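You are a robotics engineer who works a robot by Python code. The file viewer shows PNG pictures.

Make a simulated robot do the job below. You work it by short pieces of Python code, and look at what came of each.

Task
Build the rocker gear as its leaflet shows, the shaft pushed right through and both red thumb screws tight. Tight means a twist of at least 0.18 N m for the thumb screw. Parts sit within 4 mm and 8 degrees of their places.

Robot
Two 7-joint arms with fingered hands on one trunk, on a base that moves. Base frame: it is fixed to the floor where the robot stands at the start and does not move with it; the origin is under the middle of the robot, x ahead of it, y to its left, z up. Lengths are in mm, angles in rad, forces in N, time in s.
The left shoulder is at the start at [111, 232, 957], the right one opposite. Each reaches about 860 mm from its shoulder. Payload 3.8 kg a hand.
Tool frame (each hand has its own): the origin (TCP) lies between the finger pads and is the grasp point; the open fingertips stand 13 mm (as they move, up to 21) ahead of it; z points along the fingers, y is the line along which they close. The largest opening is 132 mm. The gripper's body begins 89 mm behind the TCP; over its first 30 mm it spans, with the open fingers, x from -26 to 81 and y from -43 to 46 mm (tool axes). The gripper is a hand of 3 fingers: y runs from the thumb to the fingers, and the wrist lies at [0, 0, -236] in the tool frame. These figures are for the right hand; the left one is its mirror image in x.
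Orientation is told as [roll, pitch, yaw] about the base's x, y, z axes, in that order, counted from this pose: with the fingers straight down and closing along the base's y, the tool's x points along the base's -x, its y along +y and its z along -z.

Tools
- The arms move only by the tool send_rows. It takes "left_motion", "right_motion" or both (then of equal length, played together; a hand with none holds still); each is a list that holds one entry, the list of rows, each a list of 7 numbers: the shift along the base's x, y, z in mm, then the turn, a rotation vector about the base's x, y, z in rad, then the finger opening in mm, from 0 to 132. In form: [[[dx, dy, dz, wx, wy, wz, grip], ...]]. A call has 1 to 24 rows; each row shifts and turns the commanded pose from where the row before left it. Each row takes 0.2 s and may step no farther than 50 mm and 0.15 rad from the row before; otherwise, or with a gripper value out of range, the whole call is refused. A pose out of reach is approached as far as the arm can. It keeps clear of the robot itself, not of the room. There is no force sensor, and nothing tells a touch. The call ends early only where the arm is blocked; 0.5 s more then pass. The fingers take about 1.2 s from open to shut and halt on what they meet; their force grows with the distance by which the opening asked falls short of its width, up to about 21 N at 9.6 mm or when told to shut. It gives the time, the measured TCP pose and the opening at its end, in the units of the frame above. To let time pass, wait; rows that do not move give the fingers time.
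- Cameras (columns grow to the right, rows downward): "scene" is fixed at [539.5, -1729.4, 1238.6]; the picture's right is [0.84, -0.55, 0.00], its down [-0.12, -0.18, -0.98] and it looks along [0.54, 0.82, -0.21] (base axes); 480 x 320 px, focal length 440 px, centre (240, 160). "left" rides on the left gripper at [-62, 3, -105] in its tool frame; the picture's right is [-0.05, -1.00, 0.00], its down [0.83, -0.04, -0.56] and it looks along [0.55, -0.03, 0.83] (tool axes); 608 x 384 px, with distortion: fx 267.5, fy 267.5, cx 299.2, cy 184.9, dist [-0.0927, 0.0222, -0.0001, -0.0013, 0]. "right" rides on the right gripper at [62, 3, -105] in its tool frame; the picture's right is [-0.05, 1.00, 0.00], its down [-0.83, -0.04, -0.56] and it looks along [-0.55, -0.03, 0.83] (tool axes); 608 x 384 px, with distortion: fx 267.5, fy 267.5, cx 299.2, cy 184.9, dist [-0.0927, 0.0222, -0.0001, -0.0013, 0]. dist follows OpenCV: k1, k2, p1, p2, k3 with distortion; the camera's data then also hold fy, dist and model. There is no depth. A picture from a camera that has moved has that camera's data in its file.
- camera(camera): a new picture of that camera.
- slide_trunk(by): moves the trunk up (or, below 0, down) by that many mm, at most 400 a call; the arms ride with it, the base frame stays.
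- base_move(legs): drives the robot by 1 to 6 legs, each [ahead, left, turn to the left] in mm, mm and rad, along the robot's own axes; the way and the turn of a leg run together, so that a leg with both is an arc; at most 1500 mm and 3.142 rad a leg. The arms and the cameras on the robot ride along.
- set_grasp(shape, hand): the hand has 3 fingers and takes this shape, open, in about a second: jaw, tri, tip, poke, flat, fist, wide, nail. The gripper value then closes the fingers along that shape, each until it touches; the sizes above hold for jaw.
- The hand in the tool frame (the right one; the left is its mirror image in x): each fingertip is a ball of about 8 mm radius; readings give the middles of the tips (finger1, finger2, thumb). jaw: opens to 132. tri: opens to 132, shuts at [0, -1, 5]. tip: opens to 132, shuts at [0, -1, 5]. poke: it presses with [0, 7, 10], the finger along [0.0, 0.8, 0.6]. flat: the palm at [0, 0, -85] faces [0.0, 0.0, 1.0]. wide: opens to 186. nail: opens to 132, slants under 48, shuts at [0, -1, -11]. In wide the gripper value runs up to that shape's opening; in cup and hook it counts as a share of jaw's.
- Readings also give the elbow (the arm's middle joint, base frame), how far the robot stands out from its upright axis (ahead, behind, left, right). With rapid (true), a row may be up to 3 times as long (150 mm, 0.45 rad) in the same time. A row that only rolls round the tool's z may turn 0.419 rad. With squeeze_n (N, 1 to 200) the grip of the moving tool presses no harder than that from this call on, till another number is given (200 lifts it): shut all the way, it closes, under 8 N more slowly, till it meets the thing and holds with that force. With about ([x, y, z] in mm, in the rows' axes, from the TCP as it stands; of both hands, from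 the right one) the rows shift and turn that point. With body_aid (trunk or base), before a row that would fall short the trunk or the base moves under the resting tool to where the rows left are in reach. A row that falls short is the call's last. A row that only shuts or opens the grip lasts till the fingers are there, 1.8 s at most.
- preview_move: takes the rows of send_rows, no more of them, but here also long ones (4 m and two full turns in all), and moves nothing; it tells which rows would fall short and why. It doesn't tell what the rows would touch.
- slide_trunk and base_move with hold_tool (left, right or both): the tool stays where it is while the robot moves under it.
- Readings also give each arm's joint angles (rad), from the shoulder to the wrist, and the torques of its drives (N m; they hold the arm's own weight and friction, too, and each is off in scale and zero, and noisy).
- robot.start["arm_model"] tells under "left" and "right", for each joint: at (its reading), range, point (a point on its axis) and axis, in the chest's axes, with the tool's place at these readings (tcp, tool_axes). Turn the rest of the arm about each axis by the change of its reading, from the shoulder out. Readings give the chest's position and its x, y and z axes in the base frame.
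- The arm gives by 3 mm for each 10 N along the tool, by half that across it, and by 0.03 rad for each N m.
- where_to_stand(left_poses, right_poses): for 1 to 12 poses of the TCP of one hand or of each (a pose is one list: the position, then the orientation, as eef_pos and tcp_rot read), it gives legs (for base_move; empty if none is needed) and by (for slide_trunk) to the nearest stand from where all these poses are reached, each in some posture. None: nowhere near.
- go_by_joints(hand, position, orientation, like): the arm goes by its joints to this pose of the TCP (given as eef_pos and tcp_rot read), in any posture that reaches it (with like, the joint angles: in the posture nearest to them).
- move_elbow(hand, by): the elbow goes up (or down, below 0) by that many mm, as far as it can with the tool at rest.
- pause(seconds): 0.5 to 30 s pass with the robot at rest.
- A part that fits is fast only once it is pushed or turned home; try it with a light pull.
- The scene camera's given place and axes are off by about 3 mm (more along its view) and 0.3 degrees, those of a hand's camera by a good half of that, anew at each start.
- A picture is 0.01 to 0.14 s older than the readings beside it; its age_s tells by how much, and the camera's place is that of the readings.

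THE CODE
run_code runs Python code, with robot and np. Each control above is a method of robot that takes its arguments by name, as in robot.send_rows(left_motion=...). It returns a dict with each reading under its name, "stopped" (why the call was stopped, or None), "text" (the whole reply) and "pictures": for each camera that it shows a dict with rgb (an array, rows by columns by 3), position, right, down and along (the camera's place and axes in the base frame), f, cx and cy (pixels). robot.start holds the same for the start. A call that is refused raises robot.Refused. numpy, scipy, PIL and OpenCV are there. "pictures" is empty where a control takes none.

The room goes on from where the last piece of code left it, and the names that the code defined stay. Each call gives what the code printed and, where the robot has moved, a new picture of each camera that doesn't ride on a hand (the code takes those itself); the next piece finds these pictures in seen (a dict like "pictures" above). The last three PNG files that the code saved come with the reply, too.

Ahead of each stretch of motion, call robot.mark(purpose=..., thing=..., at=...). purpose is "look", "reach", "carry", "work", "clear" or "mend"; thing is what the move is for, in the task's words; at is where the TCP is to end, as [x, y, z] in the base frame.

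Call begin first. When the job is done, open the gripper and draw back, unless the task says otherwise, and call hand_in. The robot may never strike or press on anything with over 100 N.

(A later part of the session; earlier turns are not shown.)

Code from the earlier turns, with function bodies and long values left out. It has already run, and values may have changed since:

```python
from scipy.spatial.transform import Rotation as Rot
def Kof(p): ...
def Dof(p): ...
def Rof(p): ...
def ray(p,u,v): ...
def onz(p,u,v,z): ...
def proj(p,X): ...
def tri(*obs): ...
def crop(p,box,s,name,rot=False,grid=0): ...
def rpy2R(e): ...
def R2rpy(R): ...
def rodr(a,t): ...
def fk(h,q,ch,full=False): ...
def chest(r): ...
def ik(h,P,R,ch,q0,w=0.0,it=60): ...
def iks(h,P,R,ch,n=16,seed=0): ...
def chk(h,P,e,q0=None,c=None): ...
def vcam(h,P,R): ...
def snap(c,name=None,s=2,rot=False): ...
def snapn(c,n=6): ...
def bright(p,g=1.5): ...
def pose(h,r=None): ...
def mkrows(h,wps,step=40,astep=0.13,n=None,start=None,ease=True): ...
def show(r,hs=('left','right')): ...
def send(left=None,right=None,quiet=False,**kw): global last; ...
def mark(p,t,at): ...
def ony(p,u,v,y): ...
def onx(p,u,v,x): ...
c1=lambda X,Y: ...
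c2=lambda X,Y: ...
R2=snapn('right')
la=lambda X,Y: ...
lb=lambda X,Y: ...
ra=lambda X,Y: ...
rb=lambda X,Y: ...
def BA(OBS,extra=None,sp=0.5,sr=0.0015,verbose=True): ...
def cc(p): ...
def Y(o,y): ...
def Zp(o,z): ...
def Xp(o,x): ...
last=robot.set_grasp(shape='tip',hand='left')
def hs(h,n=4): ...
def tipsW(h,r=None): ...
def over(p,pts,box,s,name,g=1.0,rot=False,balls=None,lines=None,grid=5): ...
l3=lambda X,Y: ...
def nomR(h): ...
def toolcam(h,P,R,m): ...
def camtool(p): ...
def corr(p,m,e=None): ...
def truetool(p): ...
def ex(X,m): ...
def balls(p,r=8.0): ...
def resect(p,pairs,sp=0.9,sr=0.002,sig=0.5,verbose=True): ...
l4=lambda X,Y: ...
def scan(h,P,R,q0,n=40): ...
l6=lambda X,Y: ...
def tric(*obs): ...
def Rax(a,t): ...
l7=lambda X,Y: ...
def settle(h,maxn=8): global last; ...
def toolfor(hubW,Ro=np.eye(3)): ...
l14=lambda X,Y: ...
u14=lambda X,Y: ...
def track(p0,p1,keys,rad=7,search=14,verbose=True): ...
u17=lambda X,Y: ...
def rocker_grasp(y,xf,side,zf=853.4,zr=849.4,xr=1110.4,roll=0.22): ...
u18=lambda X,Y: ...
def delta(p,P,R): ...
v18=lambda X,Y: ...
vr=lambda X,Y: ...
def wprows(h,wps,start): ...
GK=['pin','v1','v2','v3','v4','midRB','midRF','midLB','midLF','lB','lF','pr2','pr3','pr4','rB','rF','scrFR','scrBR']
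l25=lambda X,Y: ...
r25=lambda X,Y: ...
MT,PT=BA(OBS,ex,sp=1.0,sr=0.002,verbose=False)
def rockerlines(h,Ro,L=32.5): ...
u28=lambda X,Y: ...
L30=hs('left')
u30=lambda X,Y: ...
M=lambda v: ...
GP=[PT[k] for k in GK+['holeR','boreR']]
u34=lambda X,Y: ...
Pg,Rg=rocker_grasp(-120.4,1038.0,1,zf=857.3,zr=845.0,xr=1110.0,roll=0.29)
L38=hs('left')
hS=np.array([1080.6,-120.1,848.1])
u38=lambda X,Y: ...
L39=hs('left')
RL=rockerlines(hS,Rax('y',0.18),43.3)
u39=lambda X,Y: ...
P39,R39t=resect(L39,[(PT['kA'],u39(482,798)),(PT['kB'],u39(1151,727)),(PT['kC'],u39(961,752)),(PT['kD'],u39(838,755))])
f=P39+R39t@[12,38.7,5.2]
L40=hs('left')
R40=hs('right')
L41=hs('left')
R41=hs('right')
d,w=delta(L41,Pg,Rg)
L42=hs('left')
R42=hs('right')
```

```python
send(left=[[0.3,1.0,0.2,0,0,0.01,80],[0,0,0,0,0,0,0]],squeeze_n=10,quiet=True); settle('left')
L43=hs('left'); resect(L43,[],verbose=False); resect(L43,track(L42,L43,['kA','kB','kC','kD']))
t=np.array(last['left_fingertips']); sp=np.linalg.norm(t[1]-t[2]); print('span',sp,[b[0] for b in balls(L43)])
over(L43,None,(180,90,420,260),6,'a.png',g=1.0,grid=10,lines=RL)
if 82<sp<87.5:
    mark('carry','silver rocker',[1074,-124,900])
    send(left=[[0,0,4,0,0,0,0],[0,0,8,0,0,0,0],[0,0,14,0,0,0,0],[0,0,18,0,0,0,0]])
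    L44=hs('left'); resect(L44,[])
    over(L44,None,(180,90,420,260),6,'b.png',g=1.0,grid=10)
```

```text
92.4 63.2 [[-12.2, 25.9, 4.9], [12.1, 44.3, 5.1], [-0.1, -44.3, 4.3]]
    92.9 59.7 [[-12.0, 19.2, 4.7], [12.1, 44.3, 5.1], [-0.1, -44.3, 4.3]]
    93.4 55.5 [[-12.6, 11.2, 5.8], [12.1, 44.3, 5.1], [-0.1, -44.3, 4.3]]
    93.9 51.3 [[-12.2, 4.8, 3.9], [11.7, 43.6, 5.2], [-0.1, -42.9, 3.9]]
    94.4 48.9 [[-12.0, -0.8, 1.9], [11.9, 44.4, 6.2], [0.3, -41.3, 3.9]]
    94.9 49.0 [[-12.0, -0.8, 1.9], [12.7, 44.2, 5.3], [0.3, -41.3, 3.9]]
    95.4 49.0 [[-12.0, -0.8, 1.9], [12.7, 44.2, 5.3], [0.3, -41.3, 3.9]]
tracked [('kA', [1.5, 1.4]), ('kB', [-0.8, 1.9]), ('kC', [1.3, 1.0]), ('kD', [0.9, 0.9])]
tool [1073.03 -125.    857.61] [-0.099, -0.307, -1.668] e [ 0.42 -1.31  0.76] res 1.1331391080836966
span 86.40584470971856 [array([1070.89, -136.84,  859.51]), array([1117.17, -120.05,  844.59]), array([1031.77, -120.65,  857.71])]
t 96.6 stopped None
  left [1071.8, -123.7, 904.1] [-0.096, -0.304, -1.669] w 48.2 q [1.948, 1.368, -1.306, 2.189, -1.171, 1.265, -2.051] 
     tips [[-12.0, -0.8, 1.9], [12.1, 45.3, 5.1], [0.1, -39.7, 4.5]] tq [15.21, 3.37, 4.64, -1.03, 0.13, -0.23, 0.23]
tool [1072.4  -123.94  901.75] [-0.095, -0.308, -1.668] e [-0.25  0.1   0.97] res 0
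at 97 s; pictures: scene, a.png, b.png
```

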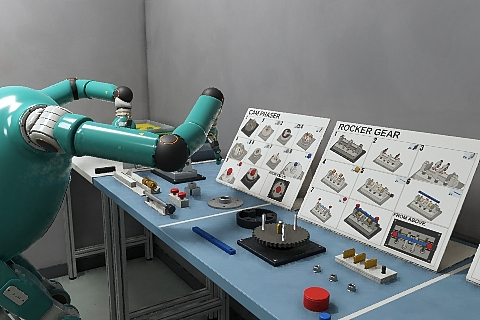

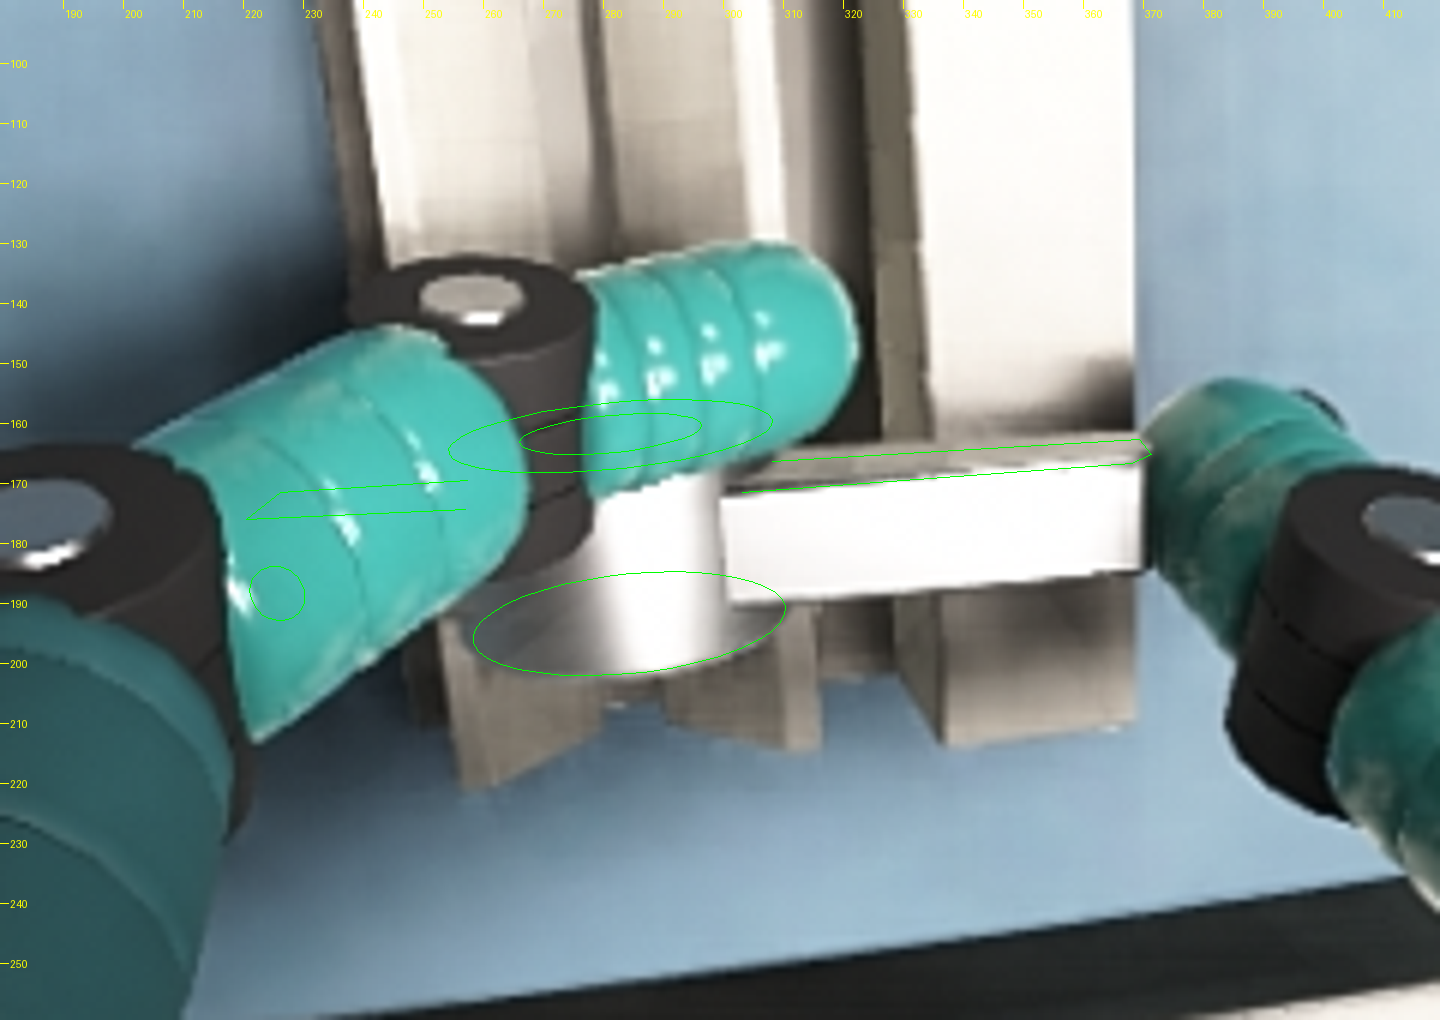

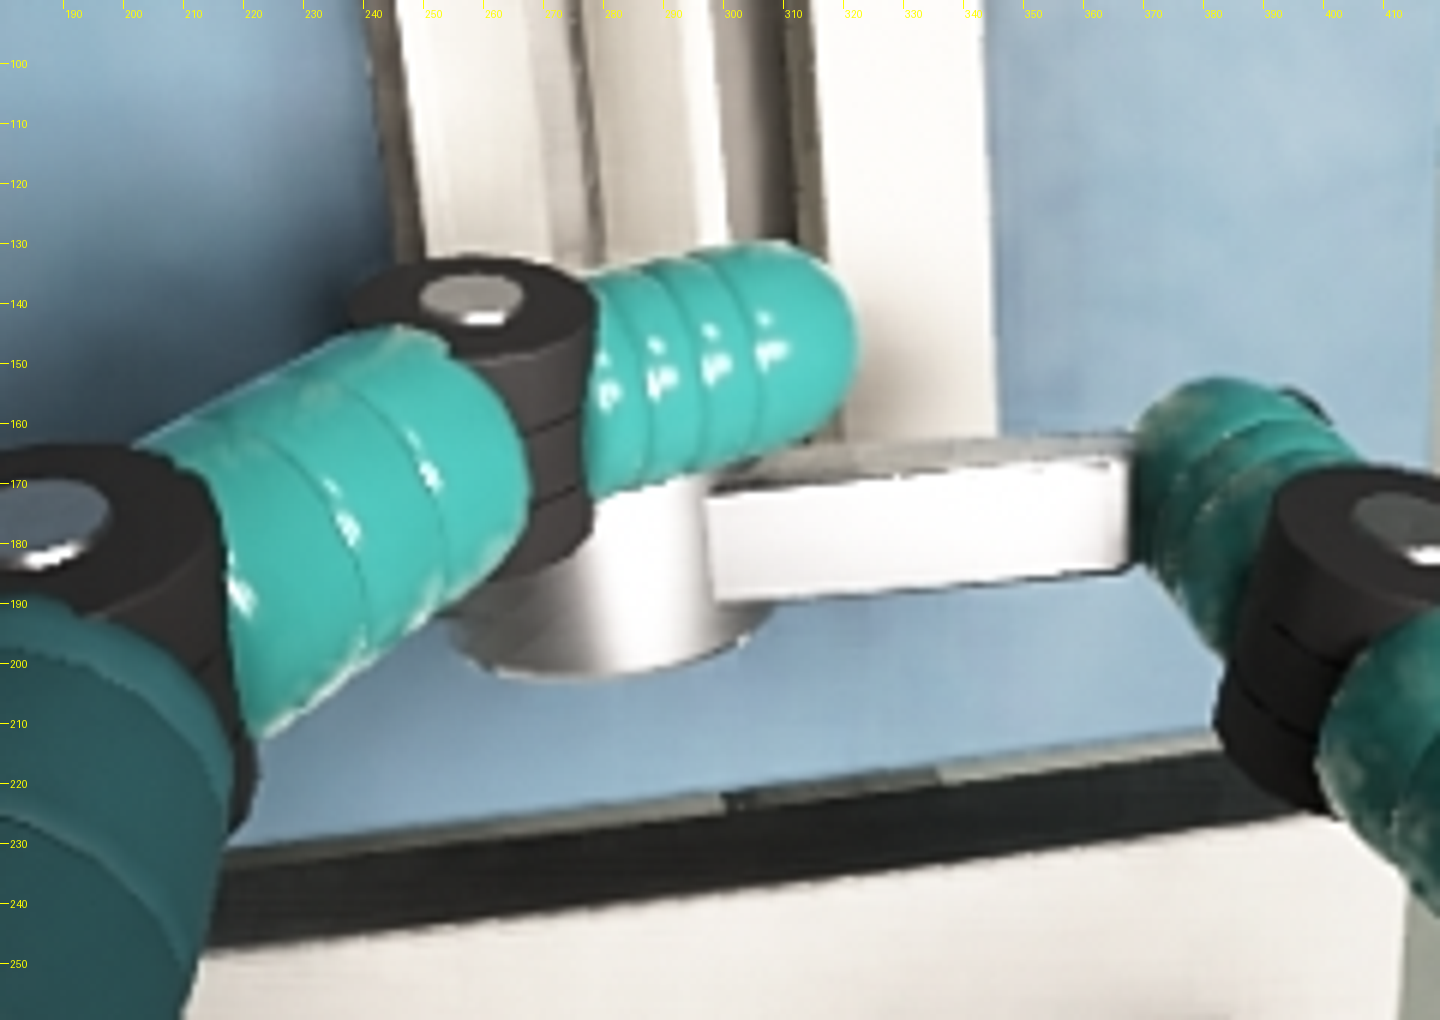

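```python
Pg,Rgr=truetool(L43); Robj=Rax('y',0.183); hub=hS+[1.6,0,0.1]
HT=Rgr.T@(hub-Pg); RT=Rgr.T@Robj
P,R=toolfor([1250.9,-228,909],Rax('y',0.01)); print(P,R2rpy(R))
rows=mkrows('left',[([1100,-145,938],None,0,28),([1205,-226,952],R,0,36),(P+[-3,0,24],R,0,25),(P,R,0,12)],start=truetool(L44))
mark('carry','silver rocker',toolfor([1250.9,-224,888.2])[0])
send(left=rows)
L45=hs('left'); resect(L45,[]); R45=hs('right'); R45['e']=R2['e']
P45,R45t=truetool(L45); h=P45+R45t@HT
over(L45,GP,(170,0,450,290),5,'a.png',g=1.0,grid=10,lines=rockerlines(h,R45t@RT,43))
over(R45,GP,(225,240,325,310),13,'c.png',g=1.5,rot=True,lines=rockerlines(h,R45t@RT,43))
```

```text
[1240.24 -232.9   916.69] [ 0.08 -0.29 -1.72]
t 99.0 stopped None
  left [1239.7, -231.9, 917.5] [0.077, -0.284, -1.723] w 48.2 q [2.065, 0.883, -1.347, 1.534, -1.307, 1.306, -2.204] 
     tips [[-12.0, -0.8, 1.9], [12.1, 45.3, 5.1], [0.1, -39.7, 4.5]] tq [21.58, 6.4, 5.34, -0.46, -0.04, -0.43, 0.12]
tool [1240.4  -231.56  917.01] [0.079, -0.285, -1.725] e [-0.29 -0.14  0.2 ] res 0
at 99 s; pictures: scene, a.png, c.png
```

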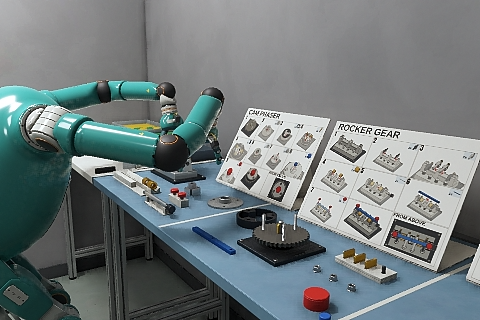

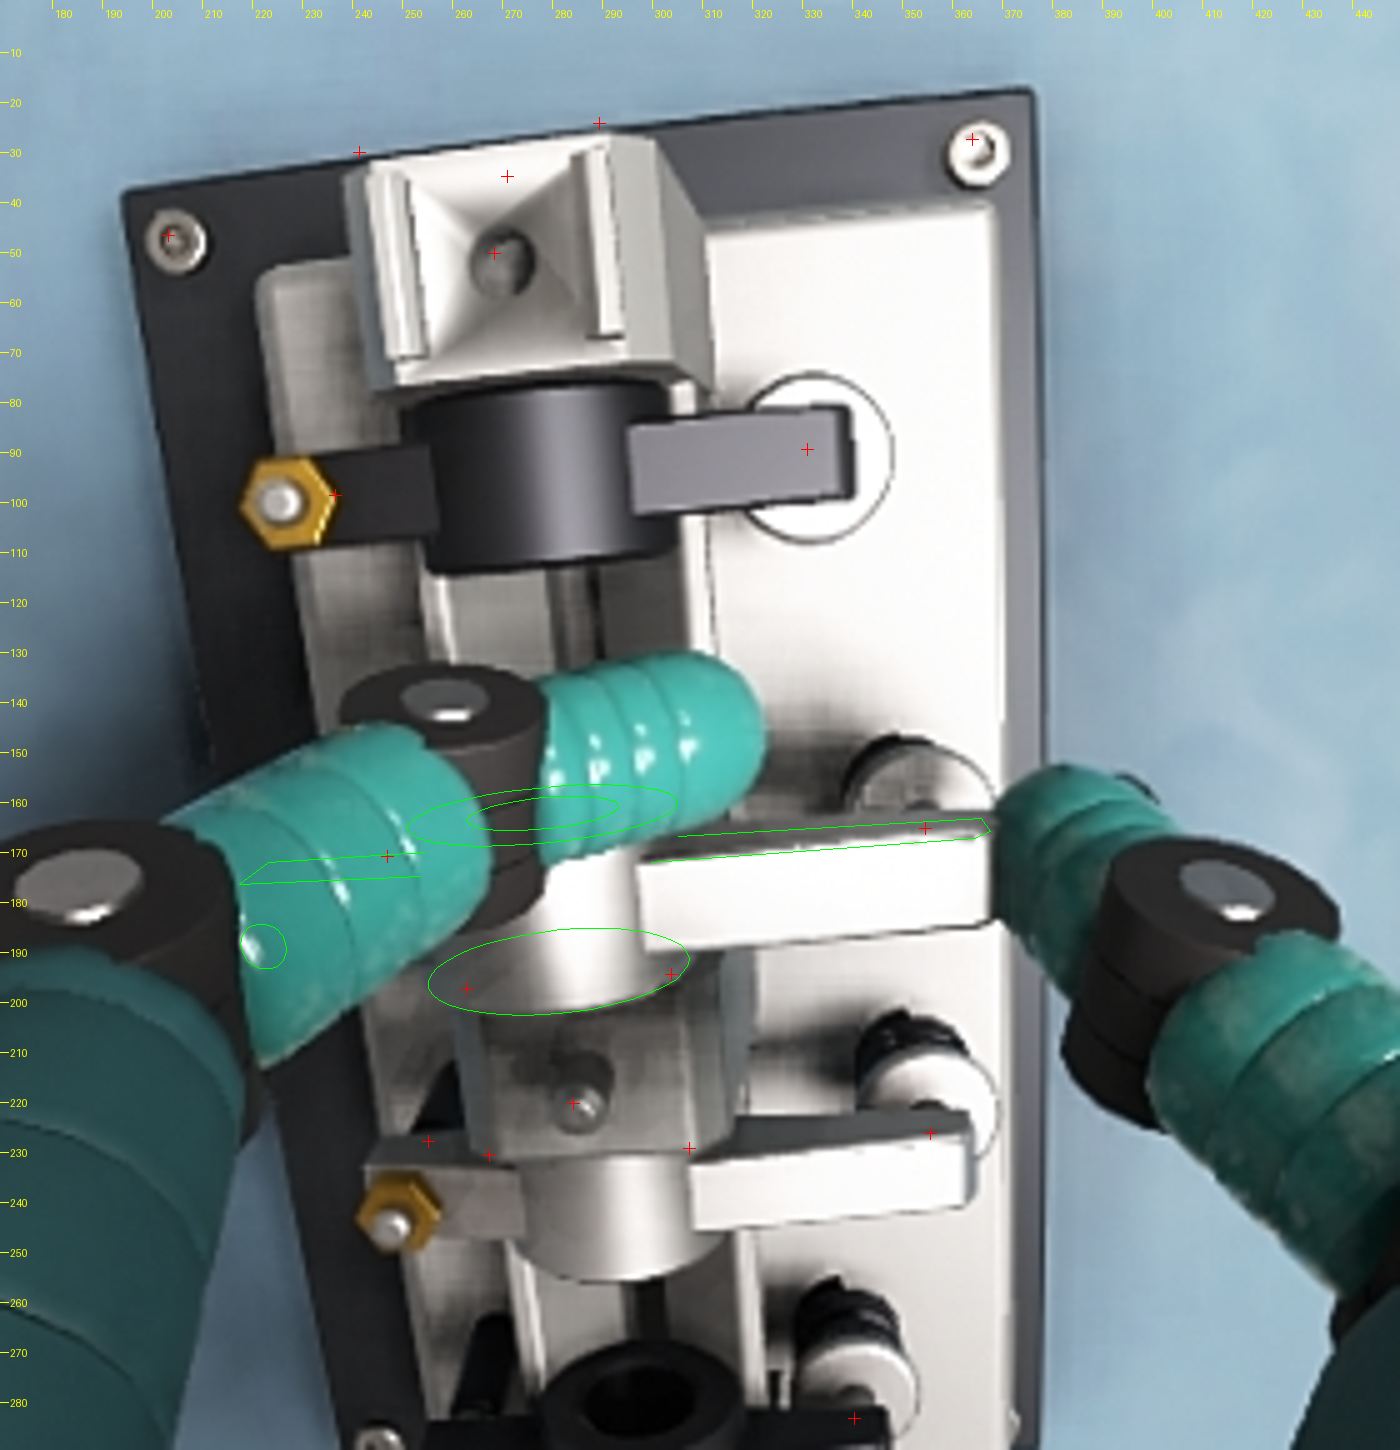

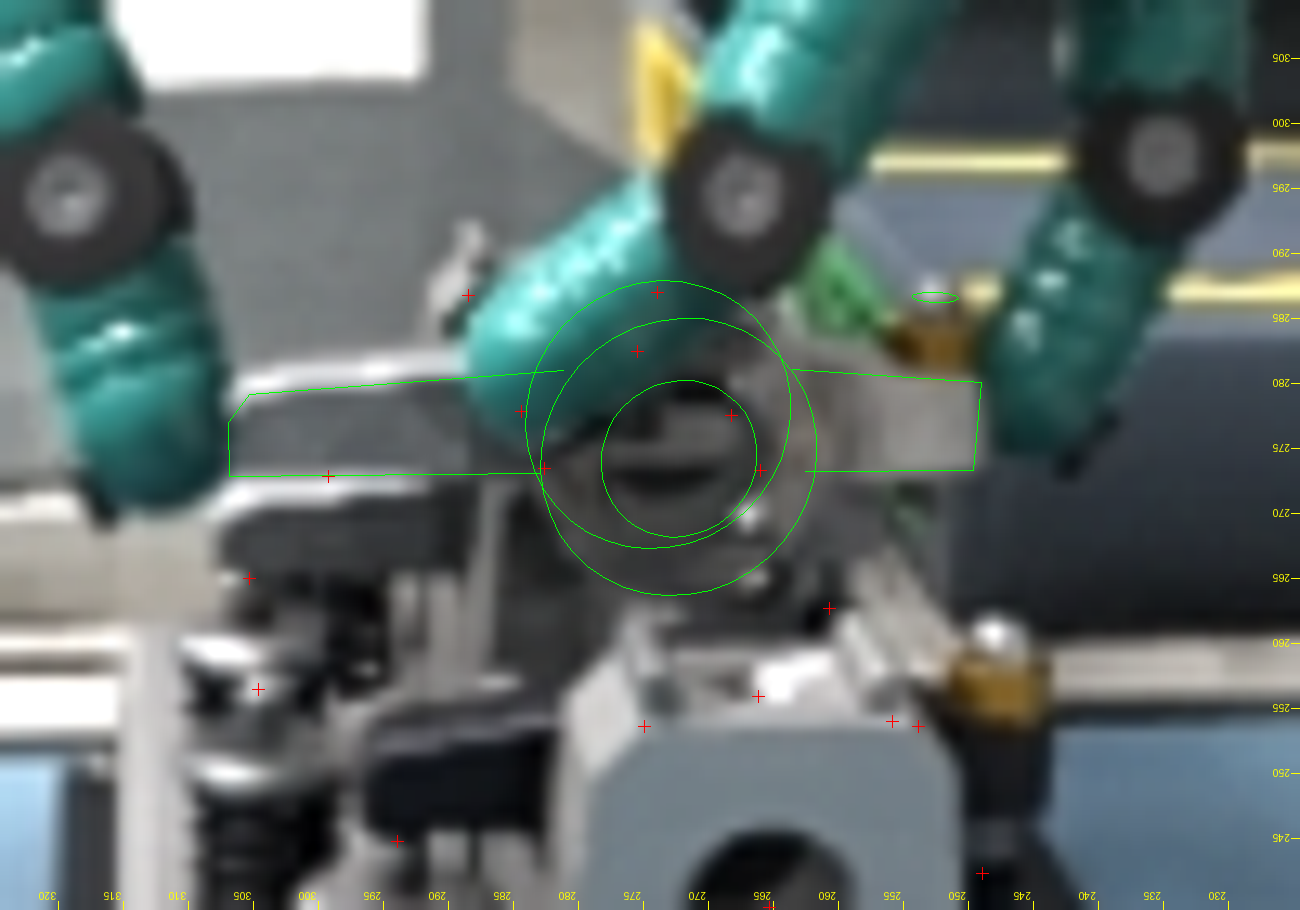

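```python
u45=lambda X,Y:(170+X/5,Y/5)
P45,R45t=resect(L45,[(PT['scrBR'],u45(176,241)),(PT['scrFR'],u45(978,153)),(PT['holeR'],u45(502,263)),(PT['pin'],u45(582,1106)),(PT['rB'],u45(366,163)),(PT['rF'],u45(607,133)),(PT['midLF'],u45(696,1152))])
PT['nutDR']=Zp((L45,*u45(279,501)),901.4); PT['nutSL']=Zp((L45,*u45(391,1229)),901.4); print(PT['nutDR'],PT['nutSL'],'dark R faces',Zp((L45,*u45(550,383)),901.4),Zp((L45,*u45(555,564)),901.4))
h=P45+R45t@HT; print('hub',h,Rot.from_matrix(R45t@RT).as_rotvec())
d=np.array([1250.8,-224.0,888.1])-h; print(d)
mark('carry','silver rocker',P45+d)
send(left=[[d[0]*.6,d[1]*.3,d[2]*.4,0,0,0,0],[d[0]*.4,d[1]*.4,d[2]*.4,0,0,0,0],[0,d[1]*.3,d[2]*.2,0,0,0,0]])
L46=hs('left'); resect(L46,[],verbose=False); P46,R46t=resect(L46,track(L45,L46,['scrBR','scrFR','holeR','pin','nutDR','nutSL','midLF']))
h=P46+R46t@HT; print('hub',h,Rot.from_matrix(R46t@RT).as_rotvec())
over(L46,GP,(170,0,450,290),5,'a.png',g=1.0,grid=10,lines=rockerlines(h,R46t@RT,43))
```

```text
tool [1240.94 -232.31  917.67] [0.08, -0.286, -1.725] e [ 0.26 -0.89  0.87] res 1.1007412724423276
[1276.27 -267.65  901.4 ] [1276.34 -185.34  901.4 ] dark R faces [1247.79 -276.14  901.4 ] [1249.05 -258.97  901.4 ]
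hub [1251.61 -227.46  909.97] [-0.    0.01 -0.  ]
[ -0.81   3.46 -21.87]
t 99.8 stopped None
  left [1239.5, -227.4, 895.5] [0.079, -0.285, -1.723] w 48.2 q [2.026, 0.887, -1.36, 1.55, -1.335, 1.272, -2.208] 
     tips [[-12.0, -0.8, 1.9], [12.1, 45.3, 5.1], [0.1, -39.7, 4.5]] tq [20.63, 7.15, 4.98, -1.04, -0.26, -0.38, 0.02]
tracked [('scrBR', [1.0, 0.7]), ('scrFR', [-0.0, 1.2]), ('nutDR', [0.9, 0.7]), ('nutSL', [0.2, -0.7]), ('midLF', [-0.5, -1.4])]
tool [1240.58 -228.56  896.2 ] [0.079, -0.287, -1.726] e [-0.61  0.24  1.25] res 0.6313760833205606
hub [1251.25 -223.73  888.49] [-0.    0.01 -0.01]
at 100 s; pictures: scene, a.png
```

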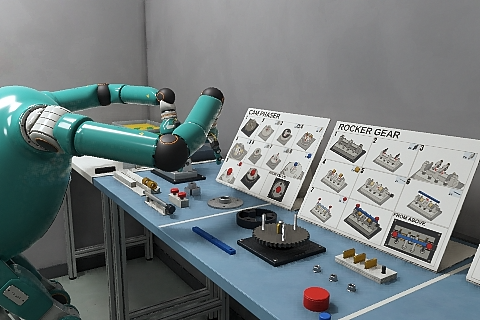

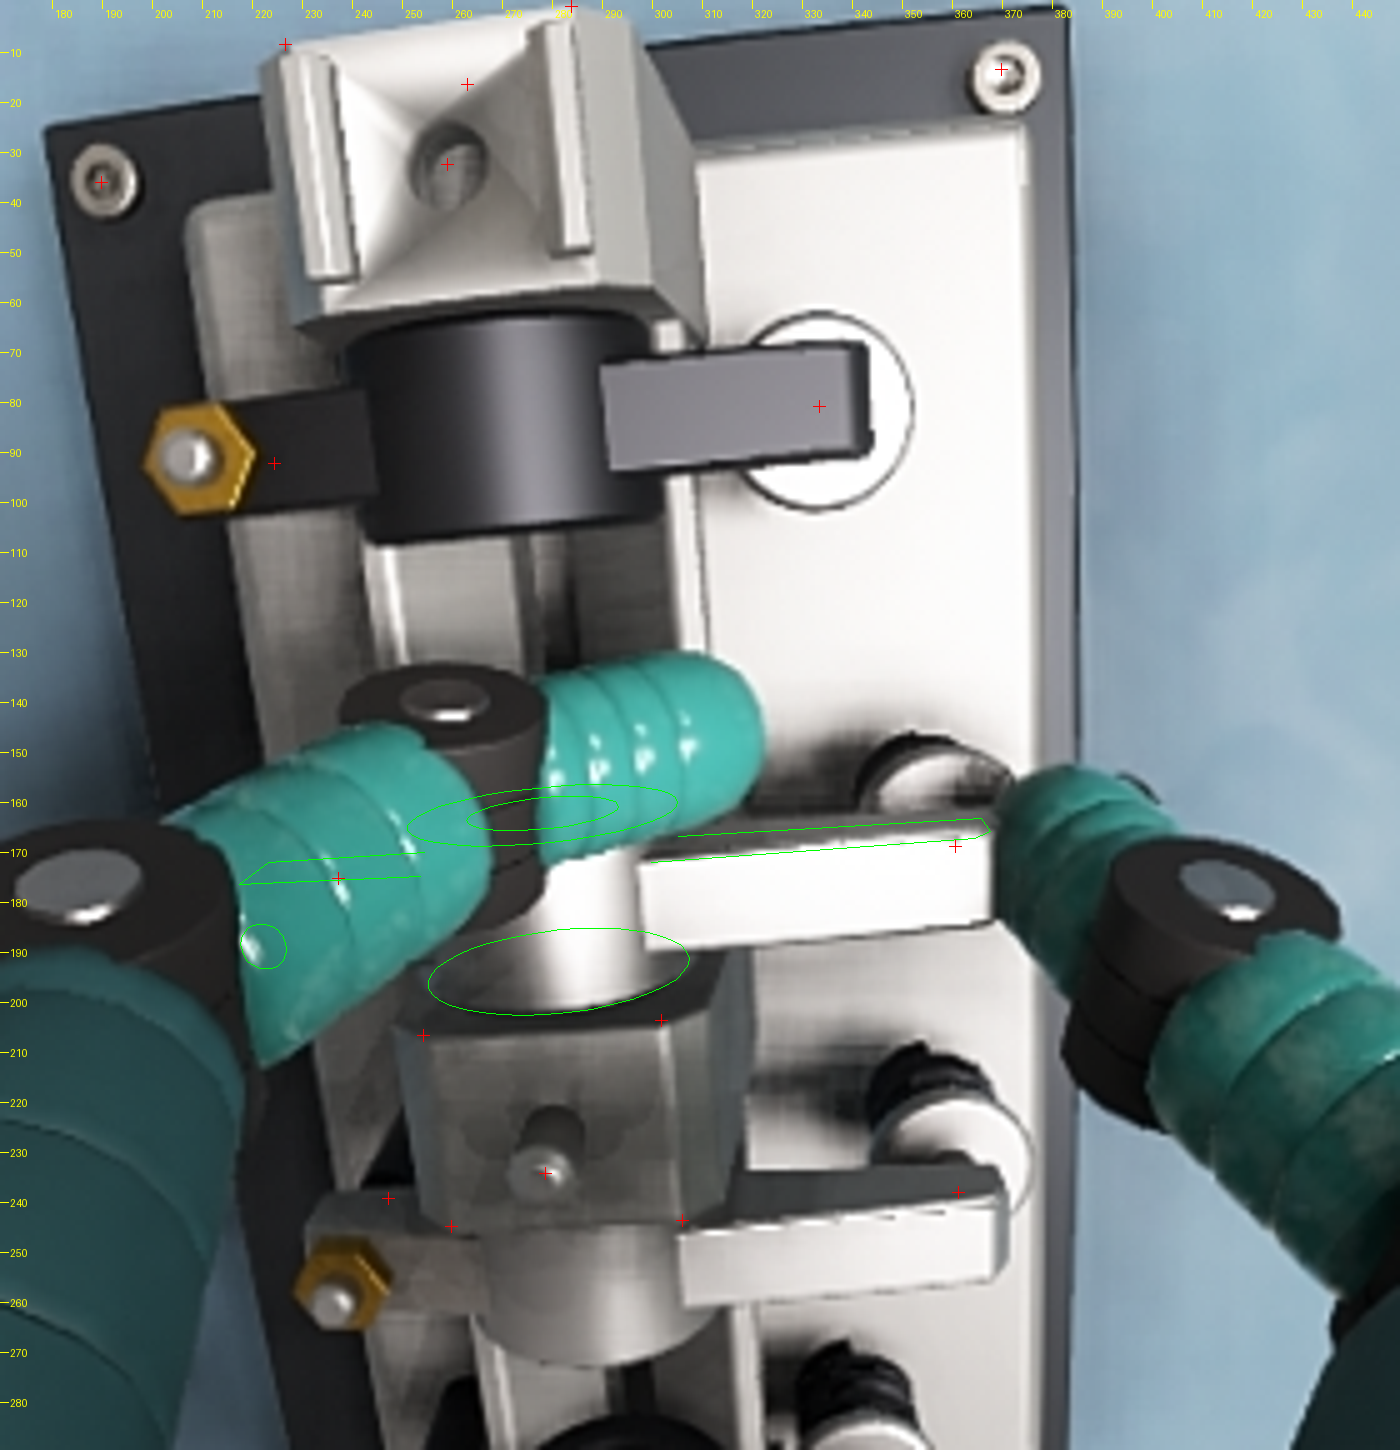

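```python
mark('clear','silver rocker',P46+[-5,-2,42])
send(left=[[0,0,0,0,0,0,84],[0,-0.5,6,0,0,0,84],[-1,-1,16,0,0,0,84],[-4,-1,20,0,0,0,84]],quiet=True)
L47=hs('left'); resect(L47,[],verbose=False); resect(L47,track(L45,L47,['scrBR','scrFR','holeR','pin','nutDR','nutSL','midLF','rF','rB']))
I3=np.eye(3)
over(L47,GP,(200,10,400,270),5.5,'a.png',g=1.0,grid=10,lines=rockerlines(np.array([1250.9,-223.9,888.2]),I3,43))
print('front lip',tric((L38,*u38(799,961)),(L39,*u39(838,755)),c2(67,286),c1(62,292)),'rear',tric((L38,*u38(500,996)),(L39,*u39(482,798)),c2(47,174),c1(55,142)))
print('spacers',[Zp(c2(*a),858).round(1).tolist() for a in [(1100,330),(1215,330),(1335,335),(1447,335)]],[Zp(c1(*a),861).round(1).tolist() for a in [(1022,300),(1128,305),(1240,320),(1345,325)]])
```

```text
tracked [('scrBR', [1.3, 0.8]), ('scrFR', [0.3, 1.1]), ('holeR', [1.3, 1.5]), ('pin', [0.8, -0.1]), ('nutDR', [1.5, 0.7]), ('nutSL', [1.2, -0.4]), ('midLF', [1.0, 0.3]), ('rB', [1.2, 0.9])]
tool [1236.01 -232.09  937.44] [0.081, -0.286, -1.724] e [-0.03 -0.86  1.66] res 0.42679090078048887
front lip (array([1064.23,  -95.38,  842.28]), [0.1, 0.2, 0.5, 0.5]) rear (array([1096.98,  -95.64,  843.44]), [0.3, 0.3, 0.5, 0.4])
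spacers [[1076.4, -310.5, 858.0], [1077.0, -334.8, 858.0], [1076.1, -361.0, 858.0], [1076.6, -385.6, 858.0]] [[1082.3, -308.1, 861.0], [1083.3, -332.0, 861.0], [1082.3, -358.2, 861.0], [1083.4, -382.5, 861.0]]
at 102 s; pictures: scene, a.png
```

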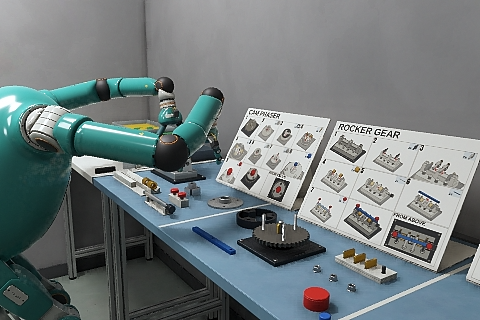

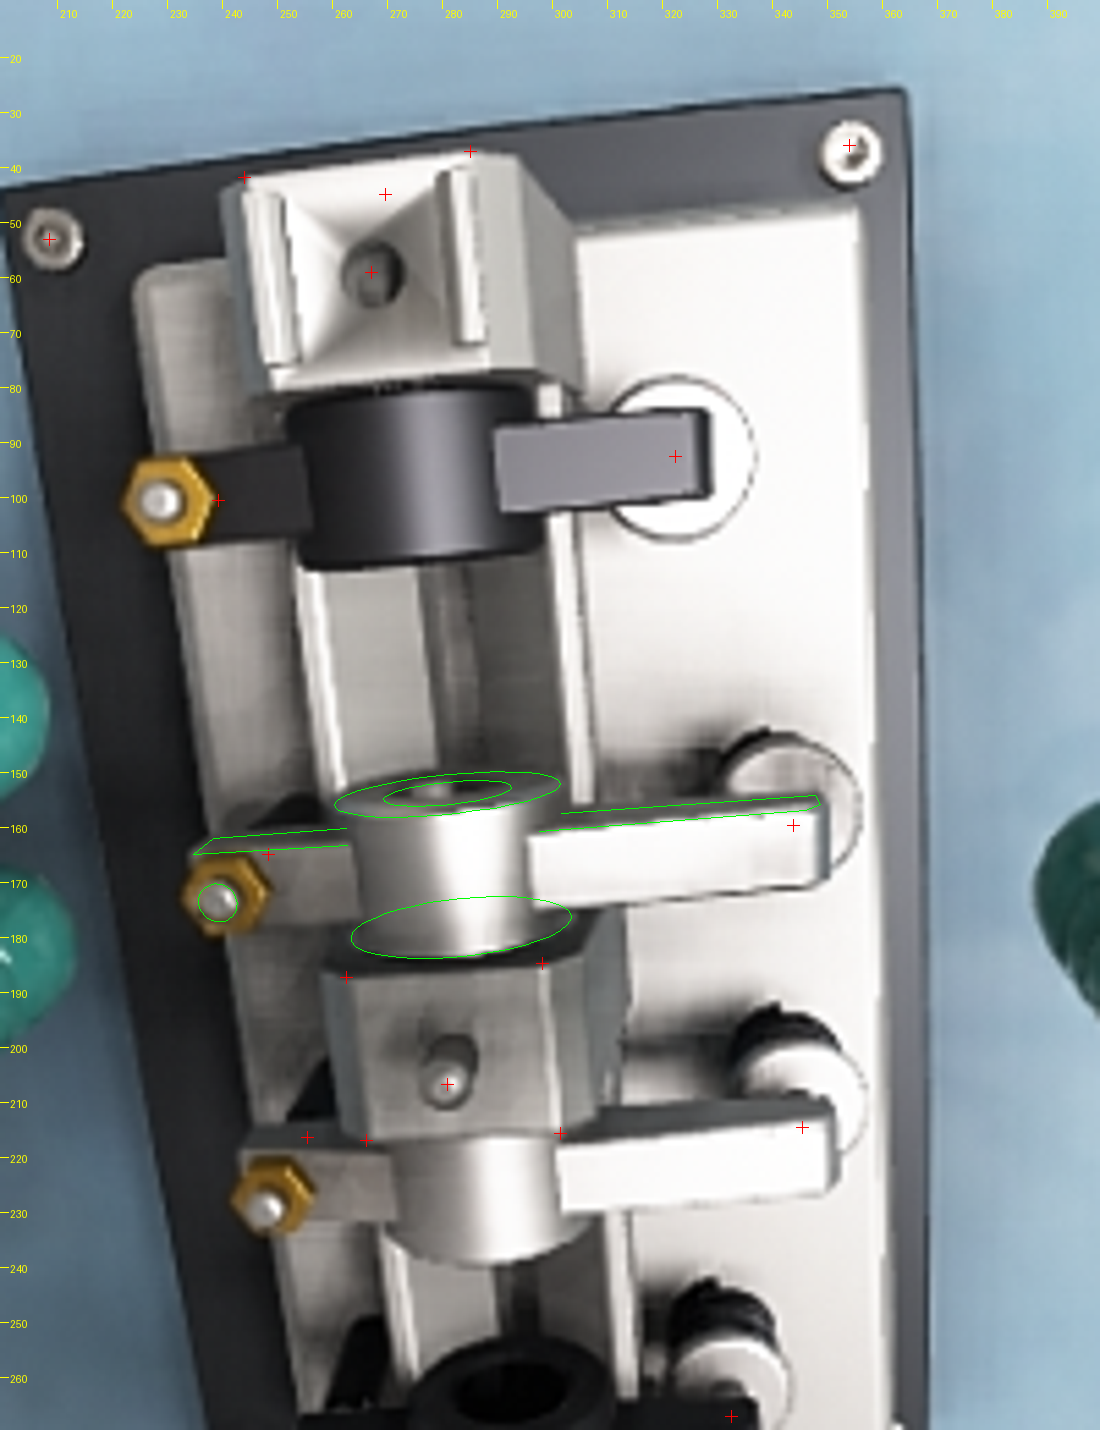

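```python
import inspect
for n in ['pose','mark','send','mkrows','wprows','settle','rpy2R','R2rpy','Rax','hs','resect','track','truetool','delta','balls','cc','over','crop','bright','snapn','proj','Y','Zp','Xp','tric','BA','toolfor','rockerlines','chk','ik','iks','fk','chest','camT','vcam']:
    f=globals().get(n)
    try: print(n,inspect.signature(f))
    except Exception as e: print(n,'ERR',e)
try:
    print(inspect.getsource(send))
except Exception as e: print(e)
print({k:np.round(v,1).tolist() for k,v in PT.items()})
print(GK)
print(pose('left'),pose('right'))
print(L47.keys())
```

```text
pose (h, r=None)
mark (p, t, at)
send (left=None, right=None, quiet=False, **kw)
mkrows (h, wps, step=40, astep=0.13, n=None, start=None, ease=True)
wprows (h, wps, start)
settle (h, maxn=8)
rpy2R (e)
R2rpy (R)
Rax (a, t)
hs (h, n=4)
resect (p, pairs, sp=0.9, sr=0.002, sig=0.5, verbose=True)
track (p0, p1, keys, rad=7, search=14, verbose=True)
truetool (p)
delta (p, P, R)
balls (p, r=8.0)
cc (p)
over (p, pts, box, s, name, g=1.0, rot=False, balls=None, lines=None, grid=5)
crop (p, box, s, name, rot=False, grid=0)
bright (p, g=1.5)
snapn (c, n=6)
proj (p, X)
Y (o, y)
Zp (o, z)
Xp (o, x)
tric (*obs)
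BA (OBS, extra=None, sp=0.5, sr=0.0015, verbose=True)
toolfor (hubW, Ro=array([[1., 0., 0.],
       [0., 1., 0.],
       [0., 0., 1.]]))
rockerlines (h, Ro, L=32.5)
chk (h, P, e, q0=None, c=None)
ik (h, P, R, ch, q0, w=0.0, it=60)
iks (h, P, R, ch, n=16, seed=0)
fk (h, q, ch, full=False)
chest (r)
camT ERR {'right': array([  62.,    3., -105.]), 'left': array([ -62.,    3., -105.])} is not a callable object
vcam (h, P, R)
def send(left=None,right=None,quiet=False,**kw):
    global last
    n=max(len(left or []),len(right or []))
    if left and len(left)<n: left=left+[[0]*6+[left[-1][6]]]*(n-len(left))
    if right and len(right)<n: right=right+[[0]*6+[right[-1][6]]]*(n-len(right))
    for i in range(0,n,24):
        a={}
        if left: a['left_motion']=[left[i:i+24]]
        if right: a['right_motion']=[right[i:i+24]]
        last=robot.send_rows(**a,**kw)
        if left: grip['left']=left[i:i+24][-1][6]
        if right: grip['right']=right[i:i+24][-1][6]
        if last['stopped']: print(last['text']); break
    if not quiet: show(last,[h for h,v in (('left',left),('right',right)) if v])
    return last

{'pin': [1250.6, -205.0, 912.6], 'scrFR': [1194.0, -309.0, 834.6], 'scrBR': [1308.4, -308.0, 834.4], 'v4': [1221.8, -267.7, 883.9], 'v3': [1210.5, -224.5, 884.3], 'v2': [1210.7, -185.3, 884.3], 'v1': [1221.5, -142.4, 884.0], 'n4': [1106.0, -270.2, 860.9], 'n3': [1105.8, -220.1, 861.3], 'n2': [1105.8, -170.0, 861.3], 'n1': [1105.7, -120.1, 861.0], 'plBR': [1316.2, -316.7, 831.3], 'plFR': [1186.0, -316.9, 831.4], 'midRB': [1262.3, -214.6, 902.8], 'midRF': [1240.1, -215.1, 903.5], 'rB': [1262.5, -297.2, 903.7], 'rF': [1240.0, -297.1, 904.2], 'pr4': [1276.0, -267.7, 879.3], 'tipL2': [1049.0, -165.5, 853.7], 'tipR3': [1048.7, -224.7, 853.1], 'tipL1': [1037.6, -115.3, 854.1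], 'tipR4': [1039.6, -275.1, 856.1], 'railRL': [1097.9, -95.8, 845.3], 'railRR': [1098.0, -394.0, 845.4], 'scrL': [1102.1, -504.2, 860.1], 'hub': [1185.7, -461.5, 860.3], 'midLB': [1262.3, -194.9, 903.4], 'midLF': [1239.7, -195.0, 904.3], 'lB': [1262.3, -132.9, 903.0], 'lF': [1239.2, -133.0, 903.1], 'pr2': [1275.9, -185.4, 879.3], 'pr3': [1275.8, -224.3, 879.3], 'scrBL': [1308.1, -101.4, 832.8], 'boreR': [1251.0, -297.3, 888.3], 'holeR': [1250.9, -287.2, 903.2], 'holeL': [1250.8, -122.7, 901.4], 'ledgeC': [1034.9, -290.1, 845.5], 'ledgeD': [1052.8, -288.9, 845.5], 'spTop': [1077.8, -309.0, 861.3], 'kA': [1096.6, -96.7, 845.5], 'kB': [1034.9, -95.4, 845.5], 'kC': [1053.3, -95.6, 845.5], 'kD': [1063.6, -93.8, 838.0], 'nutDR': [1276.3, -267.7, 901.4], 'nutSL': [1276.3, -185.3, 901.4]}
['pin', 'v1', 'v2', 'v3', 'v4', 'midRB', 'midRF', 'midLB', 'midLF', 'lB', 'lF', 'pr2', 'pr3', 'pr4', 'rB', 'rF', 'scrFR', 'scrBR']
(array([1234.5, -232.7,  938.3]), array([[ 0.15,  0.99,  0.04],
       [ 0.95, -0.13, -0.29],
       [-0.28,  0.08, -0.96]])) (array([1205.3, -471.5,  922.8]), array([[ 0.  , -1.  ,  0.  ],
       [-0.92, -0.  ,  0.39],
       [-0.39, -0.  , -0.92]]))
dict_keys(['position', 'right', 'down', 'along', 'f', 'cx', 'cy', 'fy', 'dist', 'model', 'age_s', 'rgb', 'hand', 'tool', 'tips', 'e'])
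at 102 s; pictures: none, as the robot has not moved
```

```python
from PIL import Image
L48=hs('left'); R3=hs('right')
Image.fromarray(np.clip(L48['rgb'],0,255).astype(np.uint8)).resize((1216,768),Image.LANCZOS).save('a.png')
Image.fromarray(np.clip(R3['rgb'],0,255).astype(np.uint8)).resize((1216,768),Image.LANCZOS).save('b.png')
Image.fromarray(np.clip(L30['rgb'],0,255).astype(np.uint8)).resize((1216,768),Image.LANCZOS).save('c.png')
```

```text
at 102 s; pictures: a.png, b.png, c.png
```

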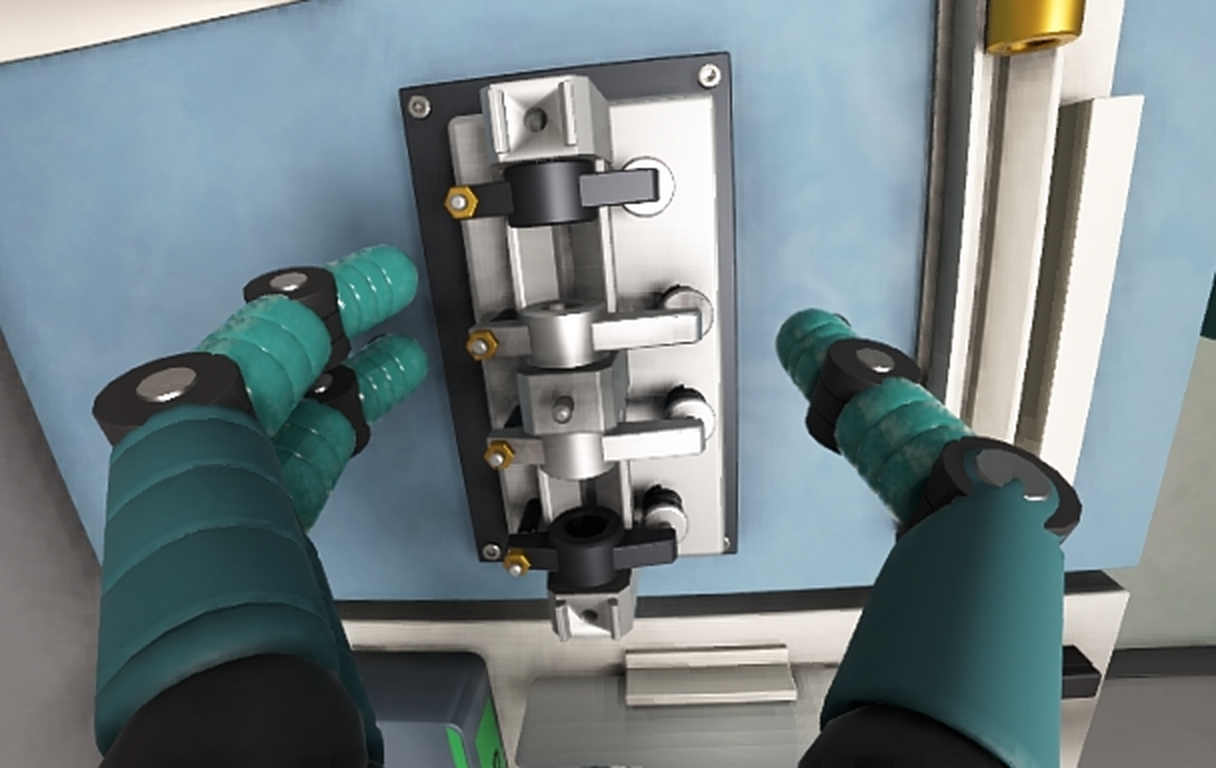

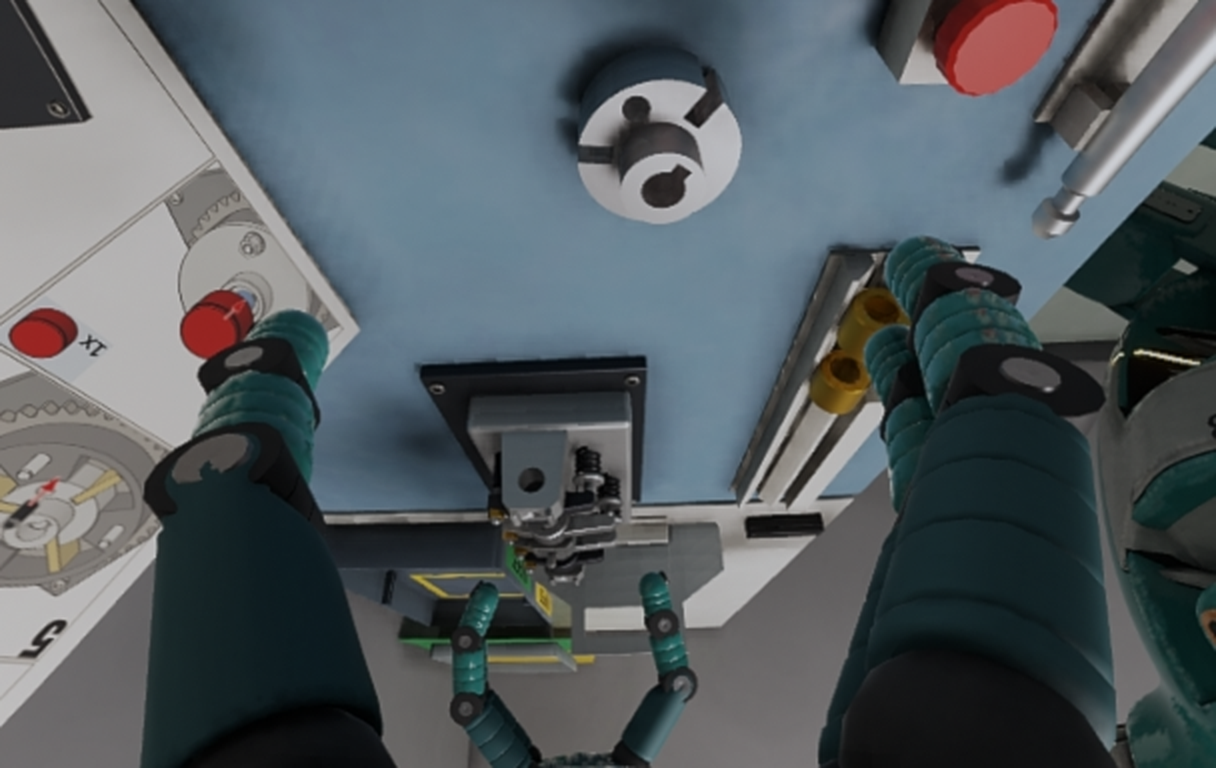

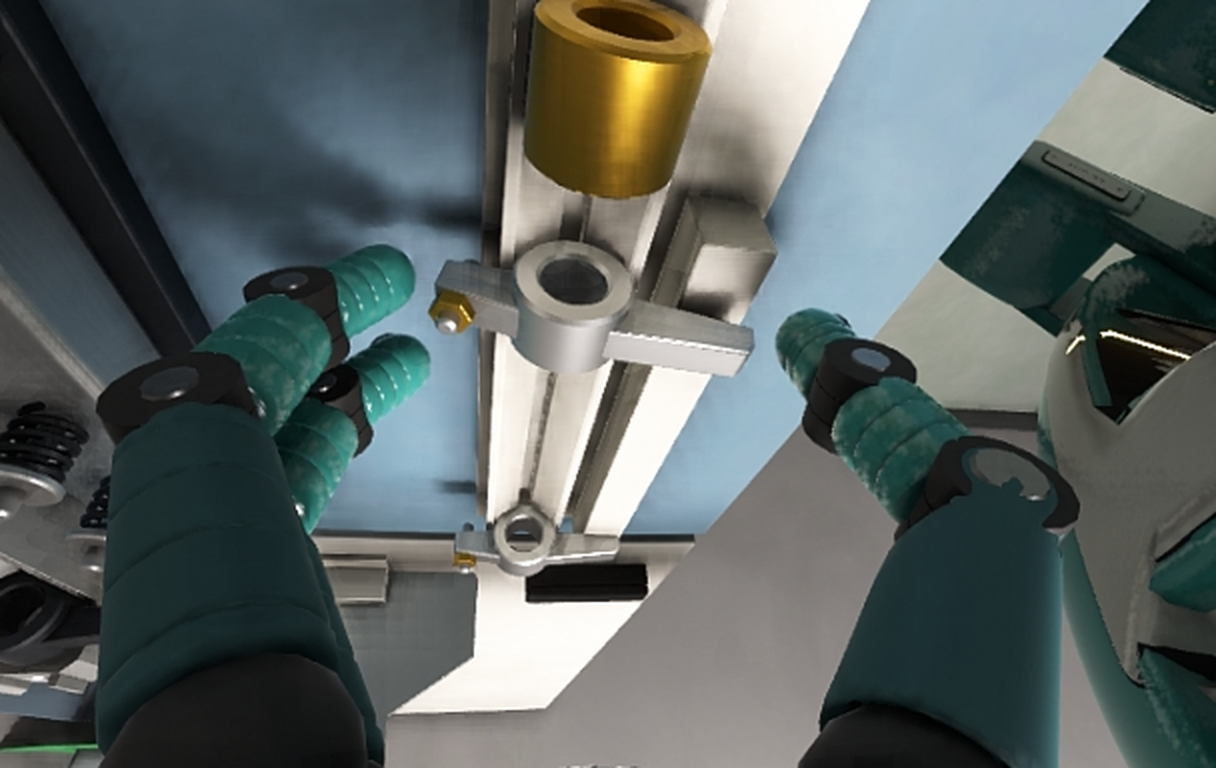

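```python
L48['e']=L47['e']
Rv=rpy2R([0,0,-np.pi/2])
RyM=lambda t:Rot.from_rotvec([0,t,0]).as_matrix()
RxM=lambda t:Rot.from_rotvec([t,0,0]).as_matrix()
RzM=lambda t:Rot.from_rotvec([0,0,t]).as_matrix()
Rsp=RyM(-0.105)@Rv
st=truetool(L47)
rows=mkrows('left',[((1190,-255,940),None,70),((1105,-312,915),Rsp,50),((1080.1,-321.3,885),Rsp,46,25),((1080.1,-321.3,866),Rsp,46,14)],start=st)
print(np.round(rows,2))
pv=robot.preview_move(left_motion=[rows]); print(pv['text'][:600])
```

```text
[[-20.94 -10.43   1.16   0.     0.     0.    77.63]
 [-33.94 -18.43  -1.22   0.03  -0.     0.02  67.91]
 [-31.5  -21.12  -9.26   0.11  -0.02   0.06  60.5 ]
 [-31.5  -21.12  -9.26   0.11  -0.02   0.06  53.09]
 [-21.97 -12.1  -14.51   0.04  -0.01   0.02  48.58]
 [-15.16  -5.66 -18.26   0.     0.     0.    46.14]
 [ -0.9   -0.34 -13.94   0.     0.     0.    46.  ]
 [  0.     0.    -6.15   0.     0.     0.    46.  ]]
every row is in reach
left fingertips at the last pose, as now bent (base frame): [[1129.0, -332.0, 866.0], [1128.0, -308.0, 866.0], [1028.0, -321.0, 857.0]]
at 102 s; pictures: scene
```

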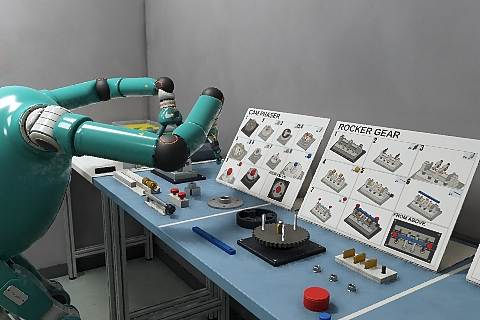

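```python
mark('reach','brass spacer',[1080,-321,866])
send(left=rows)
L49=hs('left'); resect(L49,[])
def cyl(c,ax=(0,1,0),r=13.3,L=24.3,n=40):
    ax=np.array(ax,float); ax/=np.linalg.norm(ax); a=np.cross(ax,[0,0,1.]) if abs(ax[2])<0.9 else np.cross(ax,[1.,0,0]); a/=np.linalg.norm(a); b=np.cross(ax,a); t=np.linspace(0,2*np.pi,n)
    ring=r*(np.outer(np.cos(t),a)+np.outer(np.sin(t),b))
    return [np.array(c)+ring-ax*L/2,np.array(c)+ring+ax*L/2]
over(L49,[PT[k] for k in ['ledgeC','ledgeD','spTop','railRR']],(170,0,440,240),4.5,'a.png',balls=balls(L49),lines=cyl((1080.7,-321.3,848.2))+cyl((1080.7,-371.5,848.2)),grid=10)
R4=hs('right'); R4['e']=R2['e']
over(R4,None,(360,110,500,260),6,'b.png',g=1.5,balls=balls(L49),lines=cyl((1080.7,-321.3,848.2))+cyl((1080.7,-371.5,848.2)),grid=10)
```

```text
t 104.1 stopped None
  left [1079.2, -320.7, 866.6] [0.101, 0.006, -1.567] w 47.3 q [2.257, 0.548, -1.531, 1.88, -1.471, 1.354, -1.354] 
     tips [[-12.0, 31.7, 4.8], [12.7, 31.2, 4.8], [0.3, -32.3, 3.9]] tq [18.72, 6.19, 4.66, -0.4, -0.22, -0.09, 0.16]
tool [1079.27 -319.68  865.89] [0.103, 0.004, -1.567] e [-0.03 -0.42  0.29] res 0
at 104 s; pictures: scene, a.png, b.png
```

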